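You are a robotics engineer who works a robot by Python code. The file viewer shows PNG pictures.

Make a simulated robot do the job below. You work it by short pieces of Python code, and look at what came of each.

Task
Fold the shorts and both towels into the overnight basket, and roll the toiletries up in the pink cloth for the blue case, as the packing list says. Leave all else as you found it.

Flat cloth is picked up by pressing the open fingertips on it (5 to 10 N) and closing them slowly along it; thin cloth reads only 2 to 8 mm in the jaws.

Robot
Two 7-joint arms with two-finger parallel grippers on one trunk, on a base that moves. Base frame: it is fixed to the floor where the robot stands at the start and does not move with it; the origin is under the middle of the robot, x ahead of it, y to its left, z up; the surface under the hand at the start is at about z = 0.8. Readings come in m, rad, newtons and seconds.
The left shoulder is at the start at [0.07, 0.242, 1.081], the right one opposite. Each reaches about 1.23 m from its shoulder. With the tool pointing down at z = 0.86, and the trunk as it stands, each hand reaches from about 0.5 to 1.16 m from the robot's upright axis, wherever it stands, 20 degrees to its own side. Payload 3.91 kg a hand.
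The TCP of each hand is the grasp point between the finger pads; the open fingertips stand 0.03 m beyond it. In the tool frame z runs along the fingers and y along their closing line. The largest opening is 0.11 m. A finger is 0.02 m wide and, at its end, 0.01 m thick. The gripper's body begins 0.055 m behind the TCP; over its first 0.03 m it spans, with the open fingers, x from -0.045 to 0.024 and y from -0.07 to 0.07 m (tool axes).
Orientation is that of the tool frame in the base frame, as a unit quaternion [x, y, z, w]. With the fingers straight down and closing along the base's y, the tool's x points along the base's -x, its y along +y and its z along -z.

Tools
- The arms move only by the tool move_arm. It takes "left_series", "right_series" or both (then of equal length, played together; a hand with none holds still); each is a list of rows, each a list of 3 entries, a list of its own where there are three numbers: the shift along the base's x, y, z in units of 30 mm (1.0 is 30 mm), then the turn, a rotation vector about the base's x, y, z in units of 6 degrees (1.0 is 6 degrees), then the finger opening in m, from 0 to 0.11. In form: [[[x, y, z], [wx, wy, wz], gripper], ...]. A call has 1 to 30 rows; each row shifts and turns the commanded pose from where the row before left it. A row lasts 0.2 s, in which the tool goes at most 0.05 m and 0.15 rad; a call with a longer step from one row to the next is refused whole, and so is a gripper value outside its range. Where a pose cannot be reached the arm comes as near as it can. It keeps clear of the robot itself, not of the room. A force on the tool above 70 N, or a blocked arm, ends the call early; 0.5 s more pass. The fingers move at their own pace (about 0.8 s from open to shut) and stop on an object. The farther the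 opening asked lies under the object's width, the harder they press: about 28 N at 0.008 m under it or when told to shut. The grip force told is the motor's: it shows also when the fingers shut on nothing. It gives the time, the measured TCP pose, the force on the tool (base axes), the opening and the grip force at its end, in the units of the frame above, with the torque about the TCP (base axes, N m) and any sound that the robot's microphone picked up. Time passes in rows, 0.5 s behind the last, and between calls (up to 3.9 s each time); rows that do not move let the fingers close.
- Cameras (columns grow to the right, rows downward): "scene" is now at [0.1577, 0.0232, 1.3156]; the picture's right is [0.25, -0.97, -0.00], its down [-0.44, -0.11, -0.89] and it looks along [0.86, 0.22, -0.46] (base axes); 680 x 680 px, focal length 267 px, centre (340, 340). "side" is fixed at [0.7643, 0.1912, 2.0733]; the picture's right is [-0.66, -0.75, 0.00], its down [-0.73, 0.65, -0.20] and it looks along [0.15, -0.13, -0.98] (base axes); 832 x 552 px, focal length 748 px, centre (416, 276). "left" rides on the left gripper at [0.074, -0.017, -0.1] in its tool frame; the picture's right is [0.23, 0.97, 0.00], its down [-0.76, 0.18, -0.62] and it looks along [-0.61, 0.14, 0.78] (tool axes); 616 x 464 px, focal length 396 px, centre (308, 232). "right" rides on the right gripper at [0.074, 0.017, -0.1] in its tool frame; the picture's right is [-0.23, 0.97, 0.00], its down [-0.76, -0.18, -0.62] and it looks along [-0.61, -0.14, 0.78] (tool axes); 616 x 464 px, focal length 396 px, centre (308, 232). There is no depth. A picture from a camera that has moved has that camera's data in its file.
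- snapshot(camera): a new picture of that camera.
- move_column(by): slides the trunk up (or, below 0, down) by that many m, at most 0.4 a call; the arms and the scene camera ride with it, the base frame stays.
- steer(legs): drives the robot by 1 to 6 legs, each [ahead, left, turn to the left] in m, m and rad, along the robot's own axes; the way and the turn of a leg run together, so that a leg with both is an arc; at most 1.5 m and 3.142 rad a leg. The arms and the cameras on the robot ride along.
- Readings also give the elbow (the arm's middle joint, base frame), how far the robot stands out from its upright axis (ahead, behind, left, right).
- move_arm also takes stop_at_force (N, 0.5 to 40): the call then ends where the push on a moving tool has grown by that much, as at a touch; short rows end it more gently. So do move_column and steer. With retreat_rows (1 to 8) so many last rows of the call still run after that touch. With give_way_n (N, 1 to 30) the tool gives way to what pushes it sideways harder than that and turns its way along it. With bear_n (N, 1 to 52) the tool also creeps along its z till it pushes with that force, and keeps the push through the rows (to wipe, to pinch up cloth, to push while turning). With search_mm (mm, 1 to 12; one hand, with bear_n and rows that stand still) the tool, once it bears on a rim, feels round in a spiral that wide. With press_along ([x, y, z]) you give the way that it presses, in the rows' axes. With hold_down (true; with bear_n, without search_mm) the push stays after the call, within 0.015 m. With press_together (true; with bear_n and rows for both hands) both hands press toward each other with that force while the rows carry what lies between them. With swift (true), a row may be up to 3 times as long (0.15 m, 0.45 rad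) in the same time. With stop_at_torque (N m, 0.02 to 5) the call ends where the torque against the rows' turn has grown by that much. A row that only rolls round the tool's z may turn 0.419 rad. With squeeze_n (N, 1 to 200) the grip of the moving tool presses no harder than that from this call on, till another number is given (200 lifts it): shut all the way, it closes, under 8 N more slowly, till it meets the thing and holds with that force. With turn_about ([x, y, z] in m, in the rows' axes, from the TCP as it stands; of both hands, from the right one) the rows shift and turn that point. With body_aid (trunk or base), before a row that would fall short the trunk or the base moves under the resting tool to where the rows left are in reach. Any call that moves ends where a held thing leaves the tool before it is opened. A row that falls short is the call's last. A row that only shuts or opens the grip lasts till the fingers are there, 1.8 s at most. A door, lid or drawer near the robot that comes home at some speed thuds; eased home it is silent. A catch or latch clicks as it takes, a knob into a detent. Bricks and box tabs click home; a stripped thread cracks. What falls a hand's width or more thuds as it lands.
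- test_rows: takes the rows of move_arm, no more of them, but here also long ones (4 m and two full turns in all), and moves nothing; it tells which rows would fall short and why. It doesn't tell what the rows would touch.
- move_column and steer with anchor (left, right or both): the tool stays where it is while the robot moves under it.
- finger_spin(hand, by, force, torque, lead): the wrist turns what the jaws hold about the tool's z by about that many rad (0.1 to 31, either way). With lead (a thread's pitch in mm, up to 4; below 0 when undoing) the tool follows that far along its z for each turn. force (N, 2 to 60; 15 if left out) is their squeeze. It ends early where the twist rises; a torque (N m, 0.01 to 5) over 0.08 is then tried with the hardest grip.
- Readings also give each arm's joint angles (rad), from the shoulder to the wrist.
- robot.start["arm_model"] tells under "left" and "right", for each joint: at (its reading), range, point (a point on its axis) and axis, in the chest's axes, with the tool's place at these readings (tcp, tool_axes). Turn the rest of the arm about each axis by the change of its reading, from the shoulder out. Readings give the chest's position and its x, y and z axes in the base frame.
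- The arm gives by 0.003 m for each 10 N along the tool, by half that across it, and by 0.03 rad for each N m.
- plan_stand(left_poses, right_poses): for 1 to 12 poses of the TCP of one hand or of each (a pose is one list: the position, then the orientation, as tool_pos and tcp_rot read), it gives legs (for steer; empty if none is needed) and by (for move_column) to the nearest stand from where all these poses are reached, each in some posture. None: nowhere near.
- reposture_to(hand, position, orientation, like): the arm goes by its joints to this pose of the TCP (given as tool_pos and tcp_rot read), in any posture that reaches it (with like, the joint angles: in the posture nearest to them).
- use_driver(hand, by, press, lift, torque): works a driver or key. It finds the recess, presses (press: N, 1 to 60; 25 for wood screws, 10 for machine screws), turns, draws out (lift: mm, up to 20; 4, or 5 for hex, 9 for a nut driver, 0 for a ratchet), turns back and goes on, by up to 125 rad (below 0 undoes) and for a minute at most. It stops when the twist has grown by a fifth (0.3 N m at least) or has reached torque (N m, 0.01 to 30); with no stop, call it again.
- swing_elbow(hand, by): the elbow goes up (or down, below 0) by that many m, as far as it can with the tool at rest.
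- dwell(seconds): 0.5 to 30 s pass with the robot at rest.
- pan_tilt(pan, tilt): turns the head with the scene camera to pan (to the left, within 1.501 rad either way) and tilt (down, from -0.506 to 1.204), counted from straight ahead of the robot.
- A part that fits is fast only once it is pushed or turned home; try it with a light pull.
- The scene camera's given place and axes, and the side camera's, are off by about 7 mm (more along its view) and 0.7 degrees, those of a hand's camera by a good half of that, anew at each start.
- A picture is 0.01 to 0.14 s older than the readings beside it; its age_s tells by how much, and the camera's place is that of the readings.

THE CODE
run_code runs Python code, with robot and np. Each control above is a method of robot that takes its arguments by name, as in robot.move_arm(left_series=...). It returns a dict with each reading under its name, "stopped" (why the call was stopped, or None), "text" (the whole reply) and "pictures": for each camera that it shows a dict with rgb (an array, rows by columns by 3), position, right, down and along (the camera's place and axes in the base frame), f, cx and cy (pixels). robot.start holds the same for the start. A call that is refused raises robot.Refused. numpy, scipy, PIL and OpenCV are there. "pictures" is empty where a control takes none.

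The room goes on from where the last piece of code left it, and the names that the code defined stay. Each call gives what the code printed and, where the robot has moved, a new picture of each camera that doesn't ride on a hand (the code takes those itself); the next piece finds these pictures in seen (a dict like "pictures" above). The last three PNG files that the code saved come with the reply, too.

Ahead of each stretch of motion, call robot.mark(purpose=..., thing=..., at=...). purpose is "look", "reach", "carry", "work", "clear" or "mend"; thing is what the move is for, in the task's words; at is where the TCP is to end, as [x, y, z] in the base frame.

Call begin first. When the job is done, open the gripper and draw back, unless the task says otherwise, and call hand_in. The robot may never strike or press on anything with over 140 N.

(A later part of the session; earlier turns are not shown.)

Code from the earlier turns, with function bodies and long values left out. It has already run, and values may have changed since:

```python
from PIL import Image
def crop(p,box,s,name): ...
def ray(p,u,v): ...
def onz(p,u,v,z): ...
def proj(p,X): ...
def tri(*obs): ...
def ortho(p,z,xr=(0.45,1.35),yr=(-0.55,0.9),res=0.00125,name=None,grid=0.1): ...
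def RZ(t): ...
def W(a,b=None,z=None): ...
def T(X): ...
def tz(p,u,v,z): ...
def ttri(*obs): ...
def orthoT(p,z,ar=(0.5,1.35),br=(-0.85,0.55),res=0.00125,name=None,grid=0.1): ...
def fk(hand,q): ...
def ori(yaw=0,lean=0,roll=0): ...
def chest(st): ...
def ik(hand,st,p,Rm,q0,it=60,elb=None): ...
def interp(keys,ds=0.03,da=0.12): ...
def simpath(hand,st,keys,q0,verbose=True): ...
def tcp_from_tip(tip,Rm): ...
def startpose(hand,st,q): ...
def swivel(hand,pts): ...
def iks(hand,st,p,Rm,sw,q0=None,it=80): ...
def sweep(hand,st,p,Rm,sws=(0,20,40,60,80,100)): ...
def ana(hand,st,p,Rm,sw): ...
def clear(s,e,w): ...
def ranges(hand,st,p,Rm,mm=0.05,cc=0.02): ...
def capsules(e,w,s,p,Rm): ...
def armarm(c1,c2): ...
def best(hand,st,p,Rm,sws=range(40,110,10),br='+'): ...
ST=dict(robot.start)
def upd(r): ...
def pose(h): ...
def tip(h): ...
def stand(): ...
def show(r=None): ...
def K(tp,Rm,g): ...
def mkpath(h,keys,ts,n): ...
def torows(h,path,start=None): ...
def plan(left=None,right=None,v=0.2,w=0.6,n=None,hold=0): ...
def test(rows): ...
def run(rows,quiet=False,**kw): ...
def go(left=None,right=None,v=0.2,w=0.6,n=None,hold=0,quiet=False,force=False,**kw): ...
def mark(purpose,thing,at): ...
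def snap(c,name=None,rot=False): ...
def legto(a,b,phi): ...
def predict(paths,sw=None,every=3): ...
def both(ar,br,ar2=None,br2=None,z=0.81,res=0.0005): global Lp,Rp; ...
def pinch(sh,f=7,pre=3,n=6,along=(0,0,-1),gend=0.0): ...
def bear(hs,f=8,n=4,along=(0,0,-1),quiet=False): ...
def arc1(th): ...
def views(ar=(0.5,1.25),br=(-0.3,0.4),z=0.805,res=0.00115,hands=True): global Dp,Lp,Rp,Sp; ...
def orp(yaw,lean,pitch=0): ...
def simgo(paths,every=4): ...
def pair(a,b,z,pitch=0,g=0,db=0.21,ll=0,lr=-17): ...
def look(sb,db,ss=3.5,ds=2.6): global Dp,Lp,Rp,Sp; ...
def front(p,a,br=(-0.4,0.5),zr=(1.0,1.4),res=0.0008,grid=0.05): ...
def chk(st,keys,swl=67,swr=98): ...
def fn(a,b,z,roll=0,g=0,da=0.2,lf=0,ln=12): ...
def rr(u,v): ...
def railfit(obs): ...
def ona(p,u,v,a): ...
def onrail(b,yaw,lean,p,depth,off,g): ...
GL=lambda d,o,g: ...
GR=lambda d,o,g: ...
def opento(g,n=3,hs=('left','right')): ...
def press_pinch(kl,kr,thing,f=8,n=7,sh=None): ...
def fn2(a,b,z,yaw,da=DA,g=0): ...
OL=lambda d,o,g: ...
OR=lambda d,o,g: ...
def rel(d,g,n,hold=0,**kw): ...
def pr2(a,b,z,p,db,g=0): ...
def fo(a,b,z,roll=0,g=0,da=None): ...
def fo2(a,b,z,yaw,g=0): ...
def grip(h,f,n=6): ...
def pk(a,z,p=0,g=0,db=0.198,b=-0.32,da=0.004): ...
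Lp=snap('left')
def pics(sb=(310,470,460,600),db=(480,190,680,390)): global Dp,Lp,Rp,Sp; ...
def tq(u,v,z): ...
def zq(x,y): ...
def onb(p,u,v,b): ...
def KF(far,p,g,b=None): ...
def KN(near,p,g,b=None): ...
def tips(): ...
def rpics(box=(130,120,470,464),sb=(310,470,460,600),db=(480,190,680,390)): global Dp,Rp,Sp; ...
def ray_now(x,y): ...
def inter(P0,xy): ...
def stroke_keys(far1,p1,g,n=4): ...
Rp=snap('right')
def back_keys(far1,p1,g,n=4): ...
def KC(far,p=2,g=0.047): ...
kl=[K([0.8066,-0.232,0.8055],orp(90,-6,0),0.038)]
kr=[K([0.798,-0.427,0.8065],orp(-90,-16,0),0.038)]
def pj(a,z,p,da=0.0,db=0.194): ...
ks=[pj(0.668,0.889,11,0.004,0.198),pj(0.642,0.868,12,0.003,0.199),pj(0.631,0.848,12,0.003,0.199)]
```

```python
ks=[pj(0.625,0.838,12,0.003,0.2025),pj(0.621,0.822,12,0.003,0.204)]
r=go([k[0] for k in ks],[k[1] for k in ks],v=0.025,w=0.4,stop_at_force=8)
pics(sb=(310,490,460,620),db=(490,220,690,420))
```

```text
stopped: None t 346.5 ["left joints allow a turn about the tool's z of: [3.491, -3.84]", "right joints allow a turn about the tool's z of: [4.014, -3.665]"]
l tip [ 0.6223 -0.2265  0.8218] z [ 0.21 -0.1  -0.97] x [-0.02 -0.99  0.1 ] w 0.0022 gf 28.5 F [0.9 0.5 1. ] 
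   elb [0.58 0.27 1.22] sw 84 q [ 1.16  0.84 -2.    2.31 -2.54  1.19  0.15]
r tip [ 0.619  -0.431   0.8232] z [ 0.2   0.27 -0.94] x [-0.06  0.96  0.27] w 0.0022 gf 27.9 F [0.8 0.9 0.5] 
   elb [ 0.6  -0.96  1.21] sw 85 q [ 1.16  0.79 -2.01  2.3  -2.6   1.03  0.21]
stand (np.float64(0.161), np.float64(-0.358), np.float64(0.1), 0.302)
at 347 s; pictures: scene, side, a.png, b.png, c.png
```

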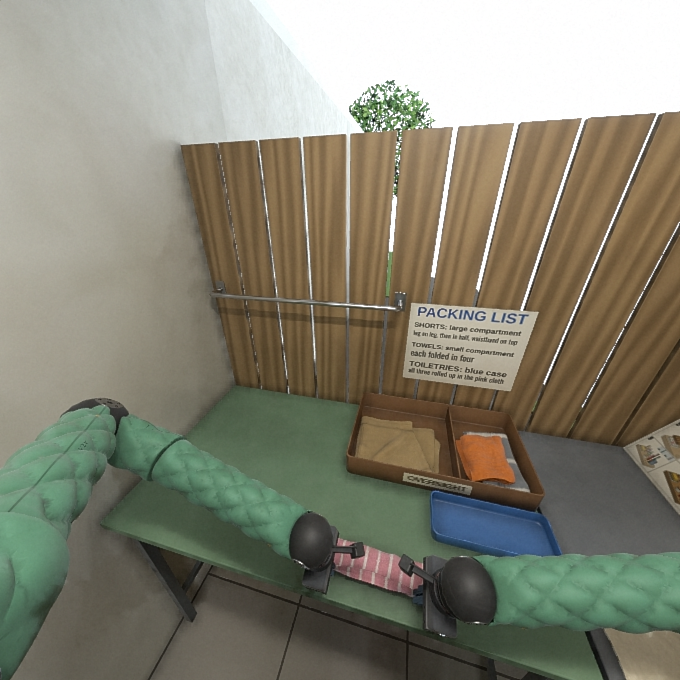

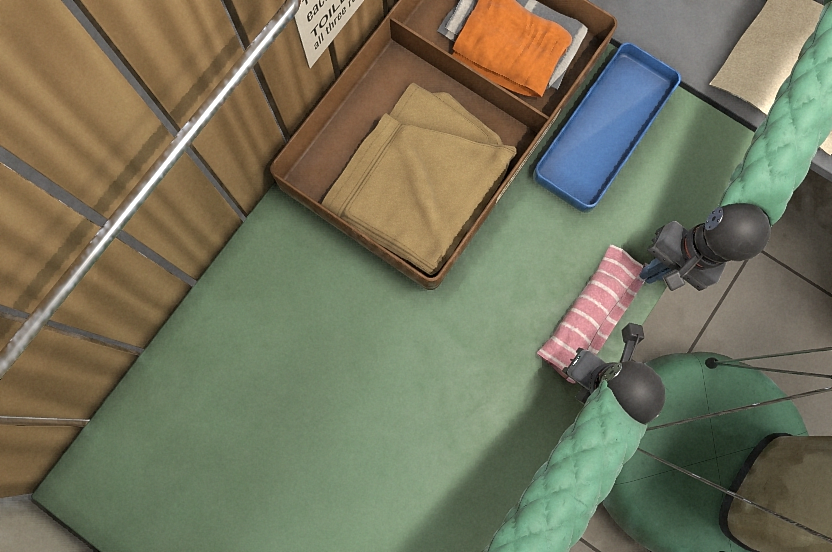

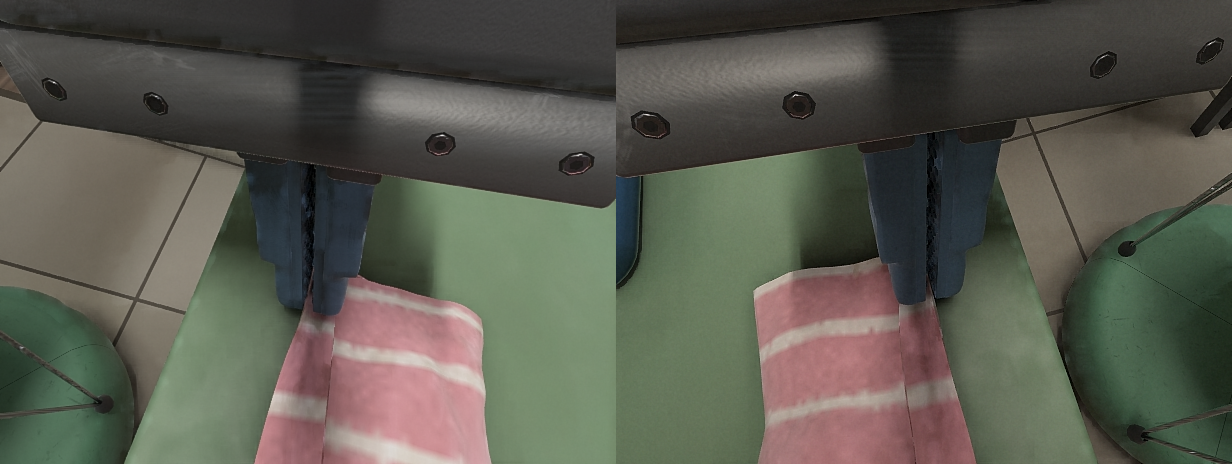

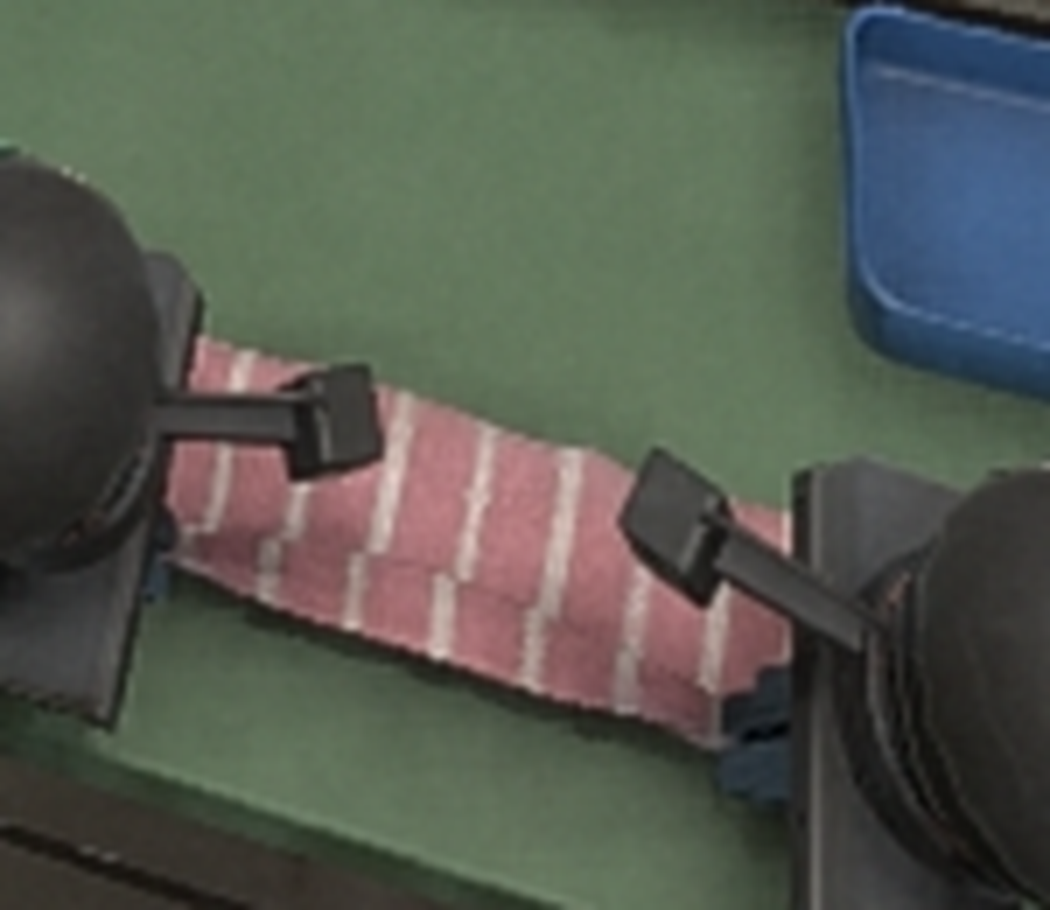

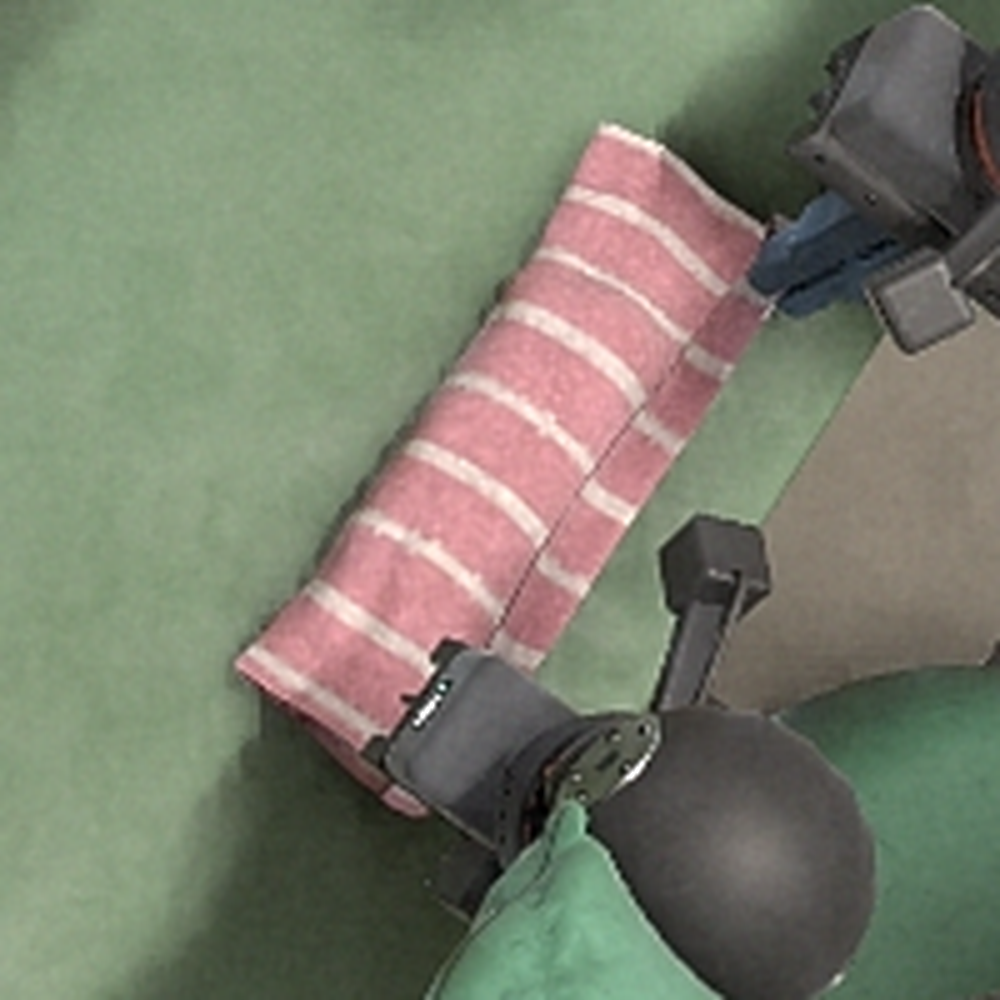

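```python
k0=pj(0.626,0.8115,11,0.003,0.204)
mark('work','pink cloth',[0.622,-0.224,0.841])
go([k0[0]],[k0[1]],n=3,quiet=True)
mark('clear','pink cloth',[0.8,-0.1,0.97])
rel({'left':[-0.006,0,0.001],'right':[-0.006,0,0.001]},0.015,3,quiet=True)
def pg(a,z,p,g): return pk(a,z,p,g,0.206,-0.329,0.003)
k1=pg(0.609,0.822,9,0.016);k2=pg(0.61,0.855,5,0.025)
kl=[k1[0],k2[0],K([0.68,-0.16,0.91],orp(88,-5,2),0.04),K([0.82,-0.10,0.95],orp(84,-4,0),0.04)]
kr=[k1[1],k2[1],K([0.635,-0.39,0.882],orp(-90,-9,2),0.06),K([0.668,-0.327,0.872],orp(-90,0,0),0.085)]
rows,paths=plan(kl,kr,v=0.12,w=0.5);t=test(rows);print(len(rows['right']),t);predict(paths,every=3)
mark('reach','pink cloth',[0.668,-0.327,0.902])
if t=='every row is in reach': run(rows,quiet=True);tips()
rpics(sb=(310,490,460,620),db=(490,220,690,420))
```

```text
14 every row is in reach
 0 | l m0.21 e[0.58 0.26 1.22] c0.12 | r m0.23 e[ 0.6  -0.96  1.21] c0.16 aa 0.05
 3 | l m0.18 e[0.58 0.28 1.25] c0.11 | r m0.20 e[ 0.62 -0.96  1.24] c0.20 aa 0.05
 6 | l m0.24 e[0.54 0.32 1.28] c0.07 | r m0.26 e[ 0.67 -0.9   1.26] c0.22 aa 0.06
 9 | l m0.36 e[0.54 0.33 1.3 ] c0.06 | r m0.34 e[ 0.7  -0.85  1.26] c0.22 aa 0.09
12 | l m0.48 e[0.55 0.32 1.31] c0.07 | r m0.41 e[ 0.72 -0.81  1.26] c0.22 aa 0.12
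13 | l m0.51 e[0.56 0.32 1.31] c0.07 | r m0.43 e[ 0.73 -0.8   1.26] c0.22 aa 0.13
near [ 0.6255 -0.3263  0.871 ] far [ 0.7108 -0.3258  0.8712] pitch 0.1 g 0.0853 gf 0.1 F [ 0.1 -0.2  0.5]
at 353 s; pictures: scene, side, a.png, b.png
```

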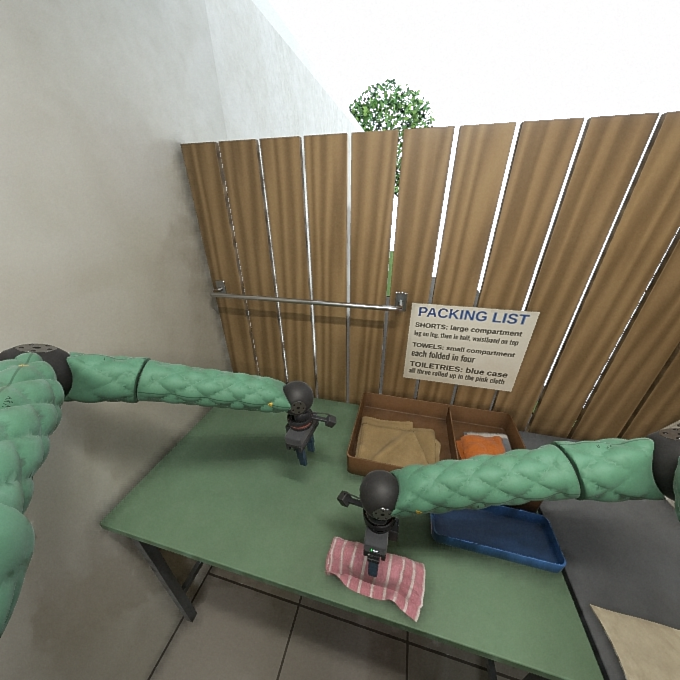

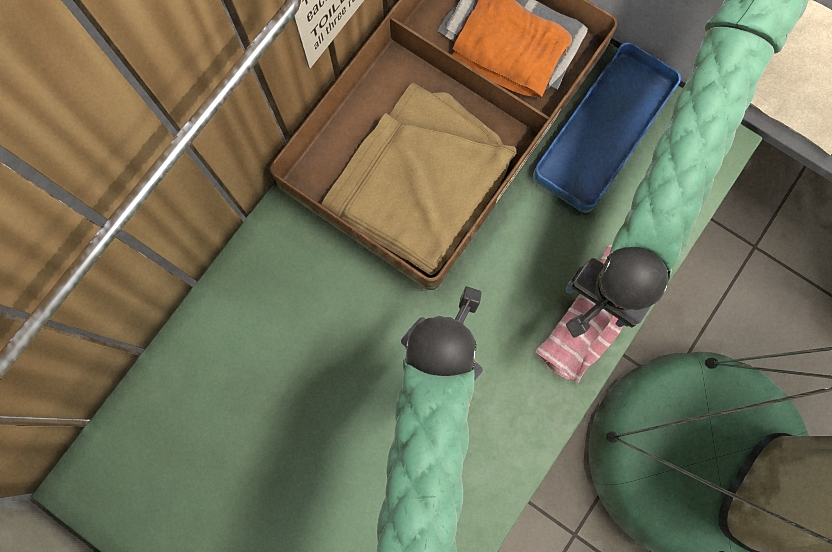

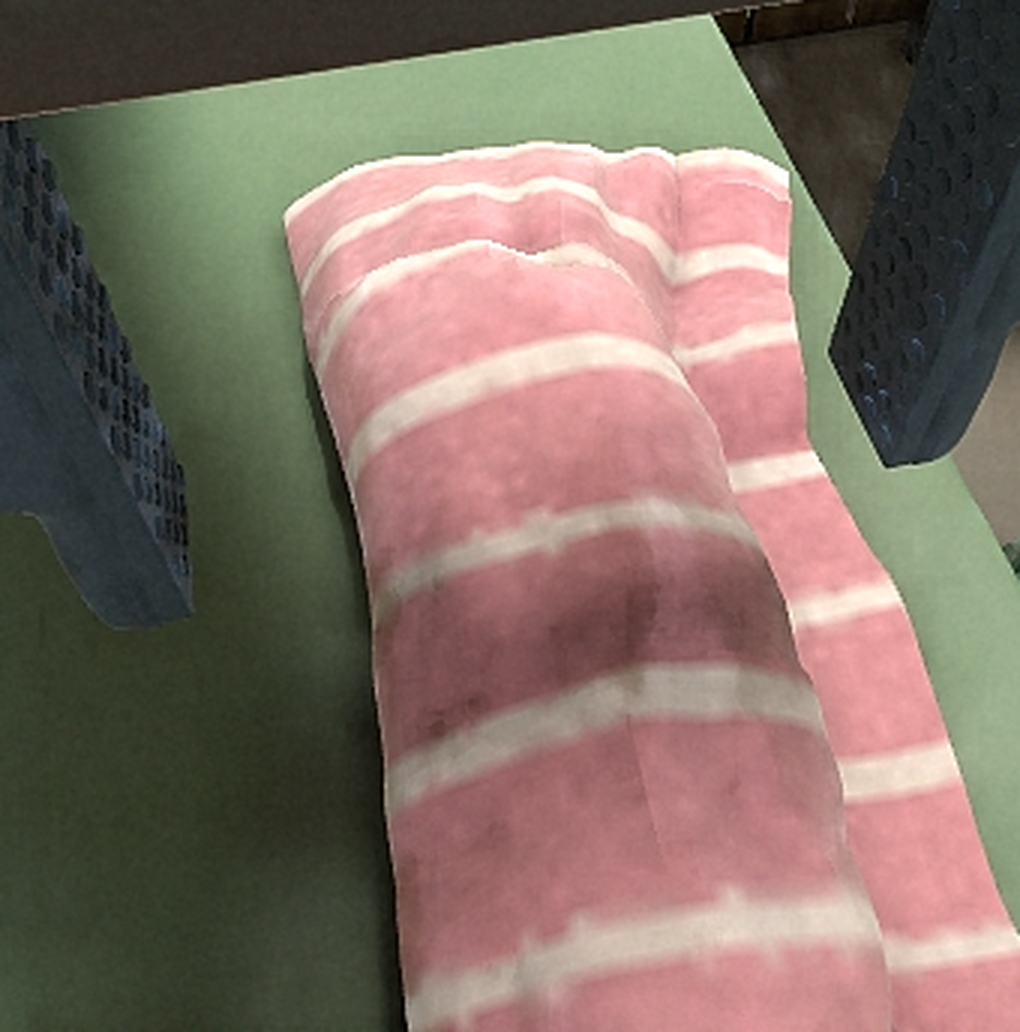

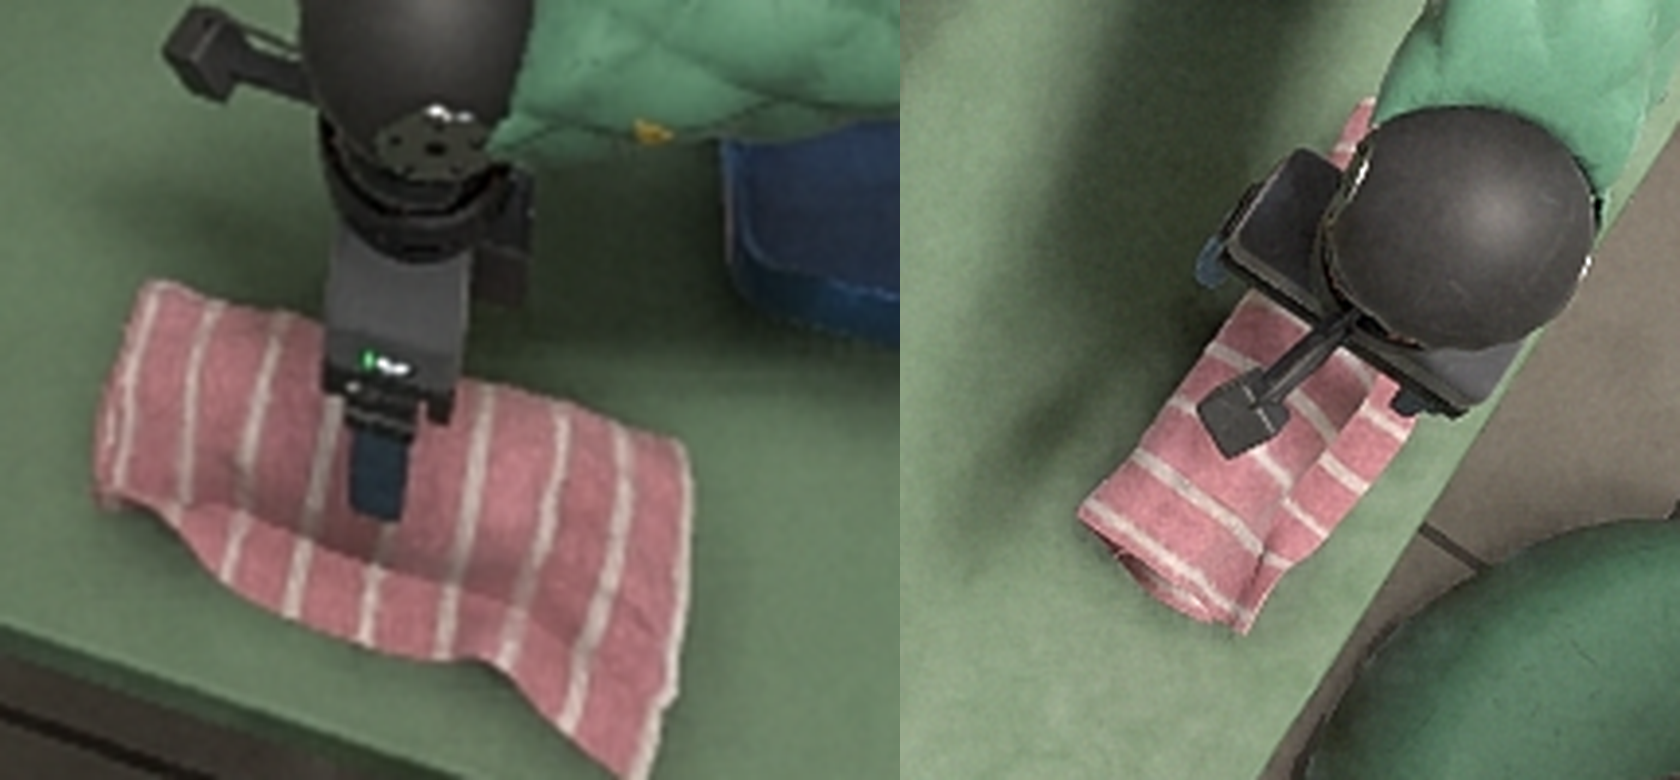

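```python
for nm,xy,z in[('front',(376,680),0.818),('front2',(405,1000),0.818),('front3',(345,470),0.818),('rear',(810,690),0.825),('rear2',(880,950),0.825),('rear3',(740,520),0.825),('tail',(950,760),0.803),('tail2',(900,600),0.803),('right end',(480,150),0.815)]:
    print(nm,tq(130+xy[0]/3,120+xy[1]/3,z))
Sp=snap('scene');Dp=snap('side')
Image.fromarray(np.hstack([orthoT(Sp,0.815,(0.57,0.76),(-0.48,-0.18),0.0004,grid=0.02),orthoT(Dp,0.815,(0.57,0.76),(-0.48,-0.18),0.0004,grid=0.02)])).save('b.png')
Image.fromarray(np.vstack([orthoT(Dp,0.84,(0.73,0.92),(-0.8,-0.44),0.0003,grid=0.02),orthoT(Dp,0.805,(0.73,0.92),(-0.8,-0.44),0.0003,grid=0.02)])).save('c.png')
```

```text
front [ 0.6927 -0.3309  0.818 ]
front2 [ 0.6953 -0.2847  0.818 ]
front3 [ 0.6927 -0.3715  0.818 ]
rear [ 0.6274 -0.3115  0.825 ]
rear2 [ 0.6313 -0.2752  0.825 ]
rear3 [ 0.6282 -0.3422  0.825 ]
tail [ 0.602  -0.3024  0.803 ]
tail2 [ 0.5983 -0.3312  0.803 ]
right end [ 0.6517 -0.4525  0.815 ]
at 353 s; pictures: b.png, c.png
```

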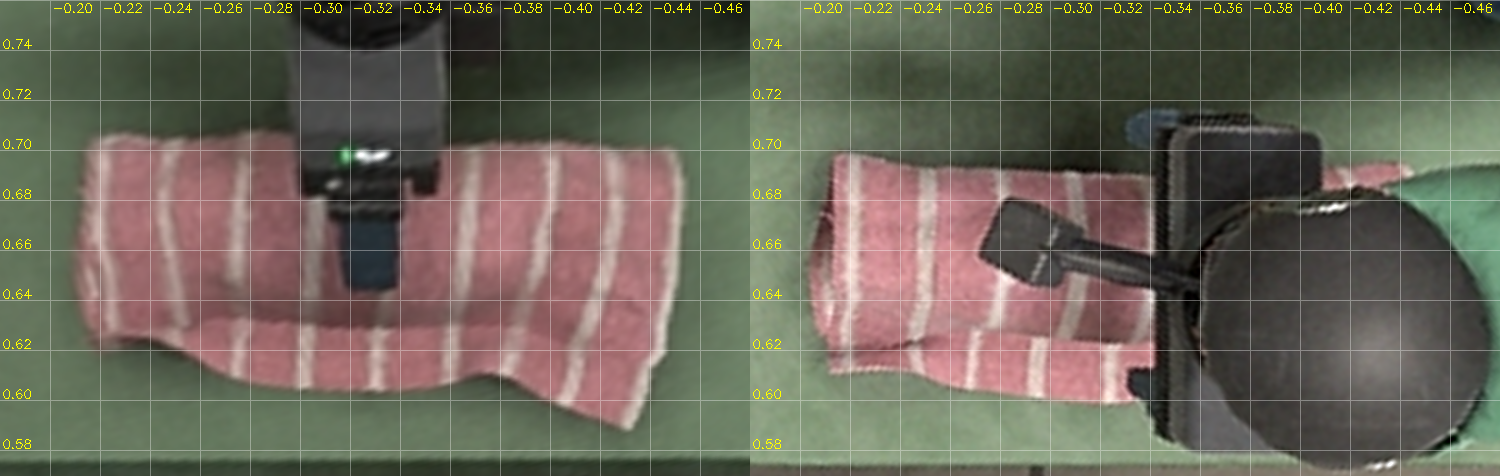

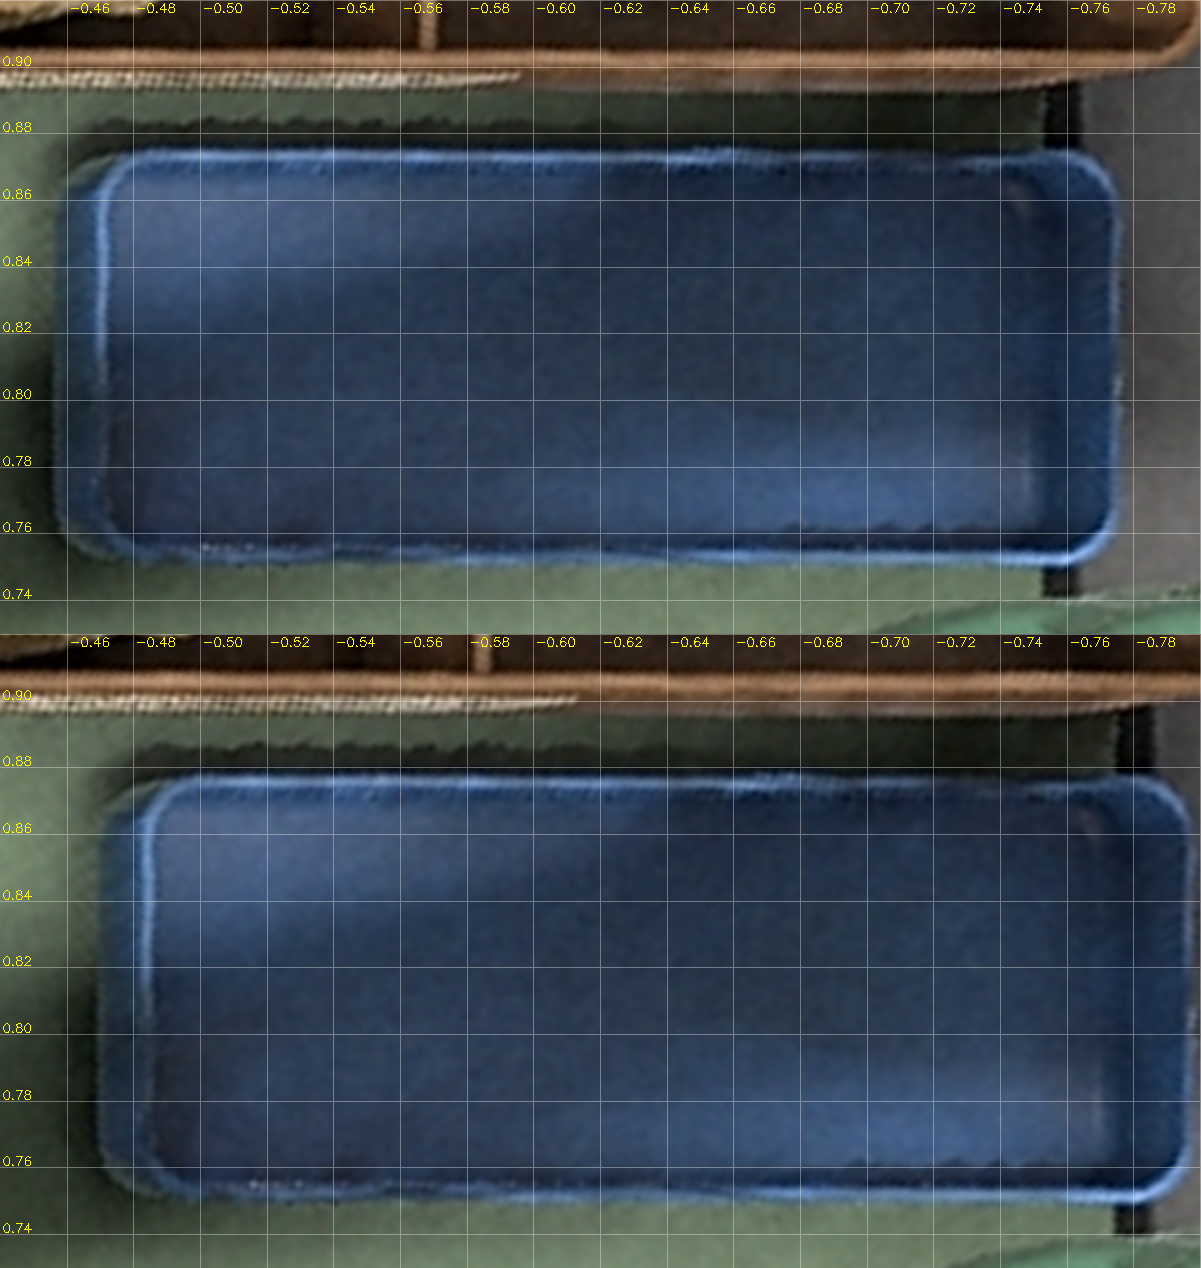

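```python
R0=orp(-90,0,0)
mark('reach','pink cloth',[0.664,-0.326,0.839])
r=go(None,[K([0.664,-0.326,0.845],R0,0.085),K([0.664,-0.326,0.809],R0,0.083)],v=0.06,quiet=True);tips()
r=grip('right',6,4);tips()
rpics(sb=(310,490,460,620),db=(490,220,690,420))
```

```text
near [ 0.6231 -0.3263  0.809 ] far [ 0.7053 -0.3265  0.8088] pitch -0.1 g 0.0822 gf 0.0 F [0.3 0.1 0.2]
stopped: None t 357.8 ["right joints allow a turn about the tool's z of: [3.665, -3.491]"]
l tip [ 0.8197 -0.1011  0.9501] z [-0.   -0.07 -1.  ] x [-0.1  -0.99  0.07] w 0.0403 gf 0.0 F [-0.1  0.2  0.8] 
   elb [0.56 0.31 1.35] sw 79 q [ 1.5   0.98 -1.9   2.02 -1.76  1.18 -0.59]
r tip [ 0.6638 -0.3266  0.8089] z [ 0. -0. -1.] x [ 0.  1. -0.] w 0.0491 gf 7.2 F [0.7 0.2 1.1] 
   elb [ 0.71 -0.79  1.21] sw 86 q [ 1.26  0.42 -1.99  2.03 -2.11  1.25  0.2 ]
stand (np.float64(0.161), np.float64(-0.358), np.float64(0.1), 0.302)
near [ 0.6393 -0.3265  0.8088] far [ 0.6884 -0.3266  0.809 ] pitch 0.1 g 0.0491 gf 7.2 F [0.7 0.2 1.1]
at 358 s; pictures: scene, side, a.png, b.png
```

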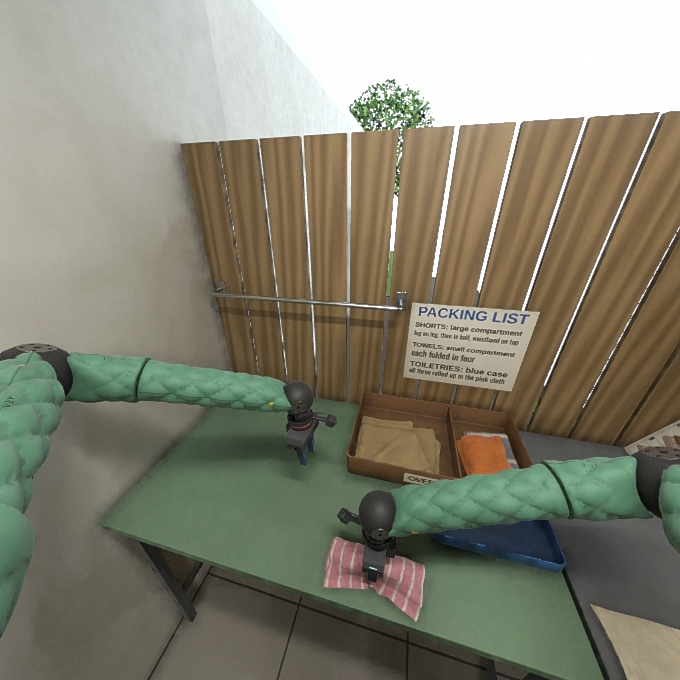

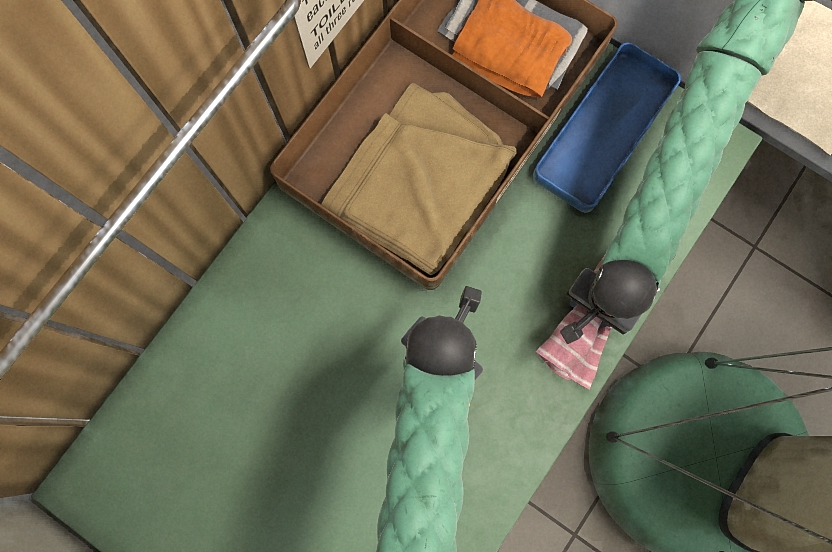

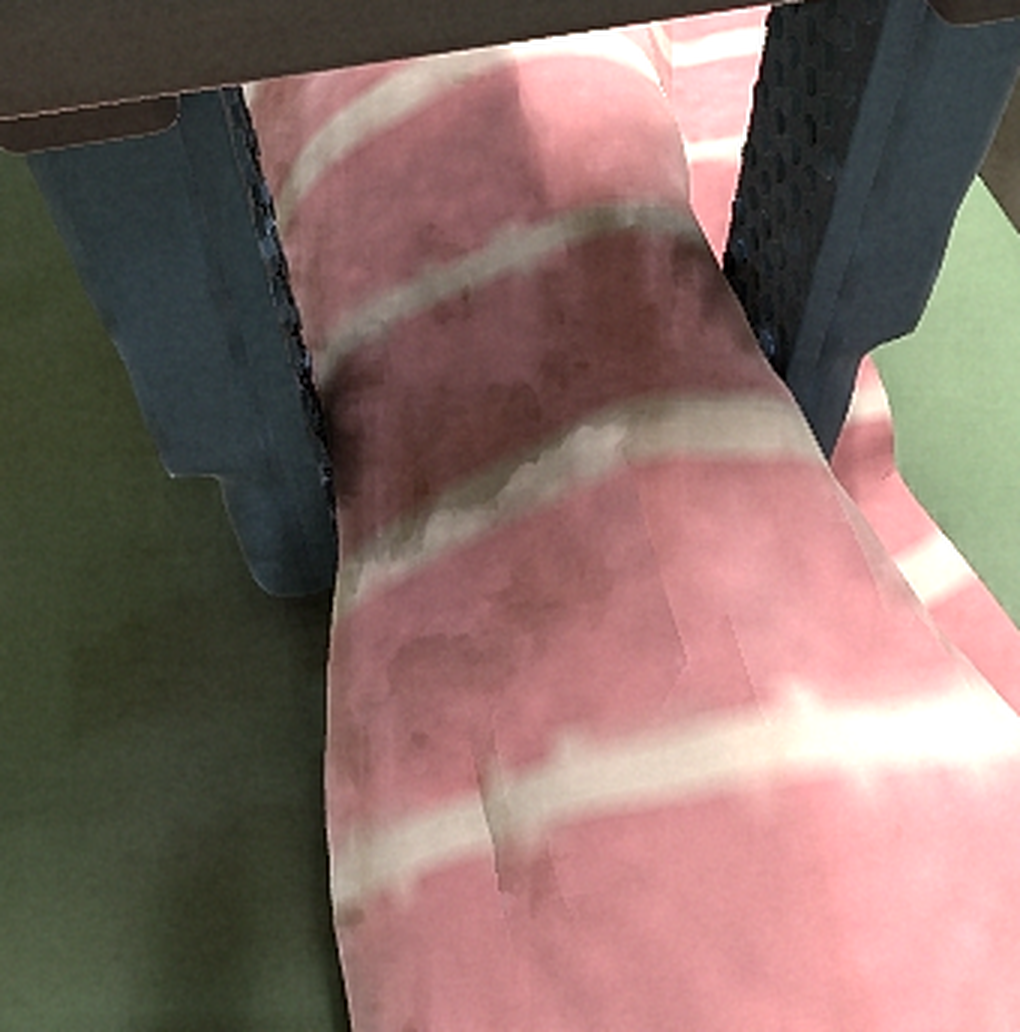

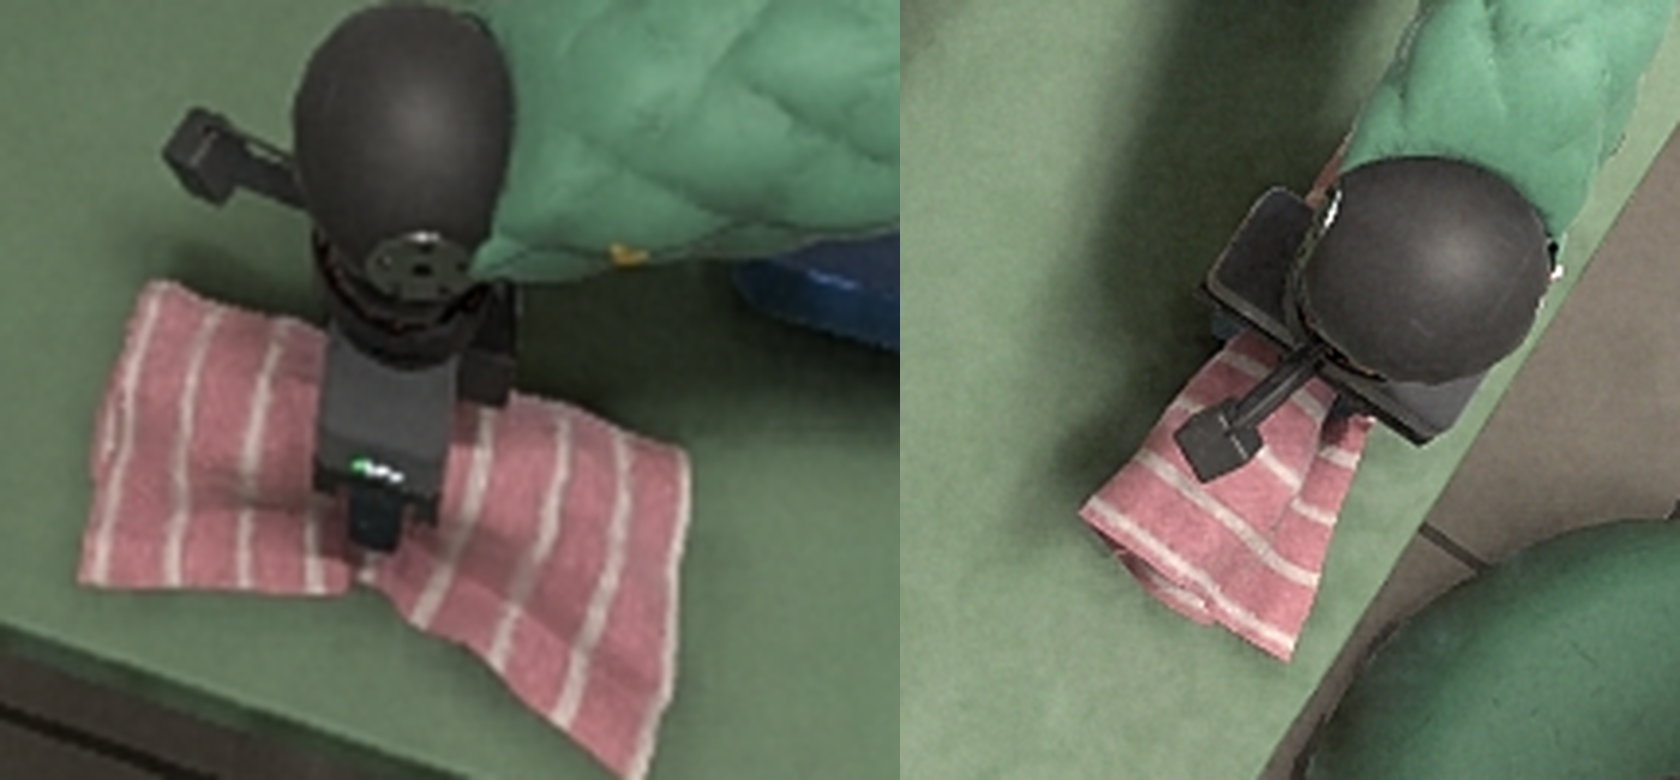

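```python
ks=[K([0.665,-0.328,0.85],R0,0.0),K([0.70,-0.38,0.90],R0,0.0),K([0.80,-0.57,0.905],R0,0.0),K([0.826,-0.617,0.882],R0,0.0)]
rows,paths=plan(None,ks,v=0.11,w=0.5);t=test(rows);print(len(rows['right']),t);predict(paths,every=4)
mark('carry','pink cloth',[0.812,-0.617,0.843])
if t=='every row is in reach': run(rows);tips()
rpics(box=(0,100,616,464),sb=(410,450,580,597),db=(510,30,710,230))
```

```text
18 every row is in reach
 0 | l m0.51 e[0.57 0.31 1.34] c0.07 | r m0.48 e[ 0.72 -0.79  1.22] c0.17 aa 0.13
 4 | l m0.51 e[0.57 0.31 1.34] c0.07 | r m0.41 e[ 0.71 -0.83  1.26] c0.23 aa 0.13
 8 | l m0.51 e[0.57 0.31 1.34] c0.07 | r m0.42 e[ 0.66 -0.92  1.27] c0.25 aa 0.16
12 | l m0.51 e[0.57 0.31 1.34] c0.07 | r m0.48 e[ 0.6  -0.98  1.27] c0.25 aa 0.25
16 | l m0.51 e[0.57 0.31 1.34] c0.07 | r m0.56 e[ 0.57 -1.01  1.26] c0.23 aa 0.31
17 | l m0.51 e[0.57 0.31 1.34] c0.07 | r m0.58 e[ 0.56 -1.01  1.26] c0.23 aa 0.32
stopped: None t 362.6 ["right joints allow a turn about the tool's z of: [3.491, -2.618]"]
l tip [ 0.8197 -0.102   0.9503] z [-0.   -0.07 -1.  ] x [-0.1  -0.99  0.07] w 0.0403 gf 0.0 F [-0.2  0.1  0.6] 
   elb [0.56 0.31 1.35] sw 79 q [ 1.5   0.98 -1.9   2.02 -1.76  1.17 -0.59]
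r tip [ 0.8259 -0.6169  0.8825] z [ 0.    0.01 -1.  ] x [0.   1.   0.01] w 0.0491 gf 7.0 F [ 0.6 -0.  -0.8] 
   elb [ 0.58 -1.01  1.32] sw 76 q [ 1.44  0.91 -1.96  1.95 -1.85  1.14 -0.45]
stand (np.float64(0.161), np.float64(-0.358), np.float64(0.1), 0.303)
near [ 0.8013 -0.6168  0.8825] far [ 0.8504 -0.617   0.8825] pitch 0.0 g 0.0491 gf 7.0 F [ 0.6 -0.  -0.8]
at 363 s; pictures: scene, side, a.png, b.png
```

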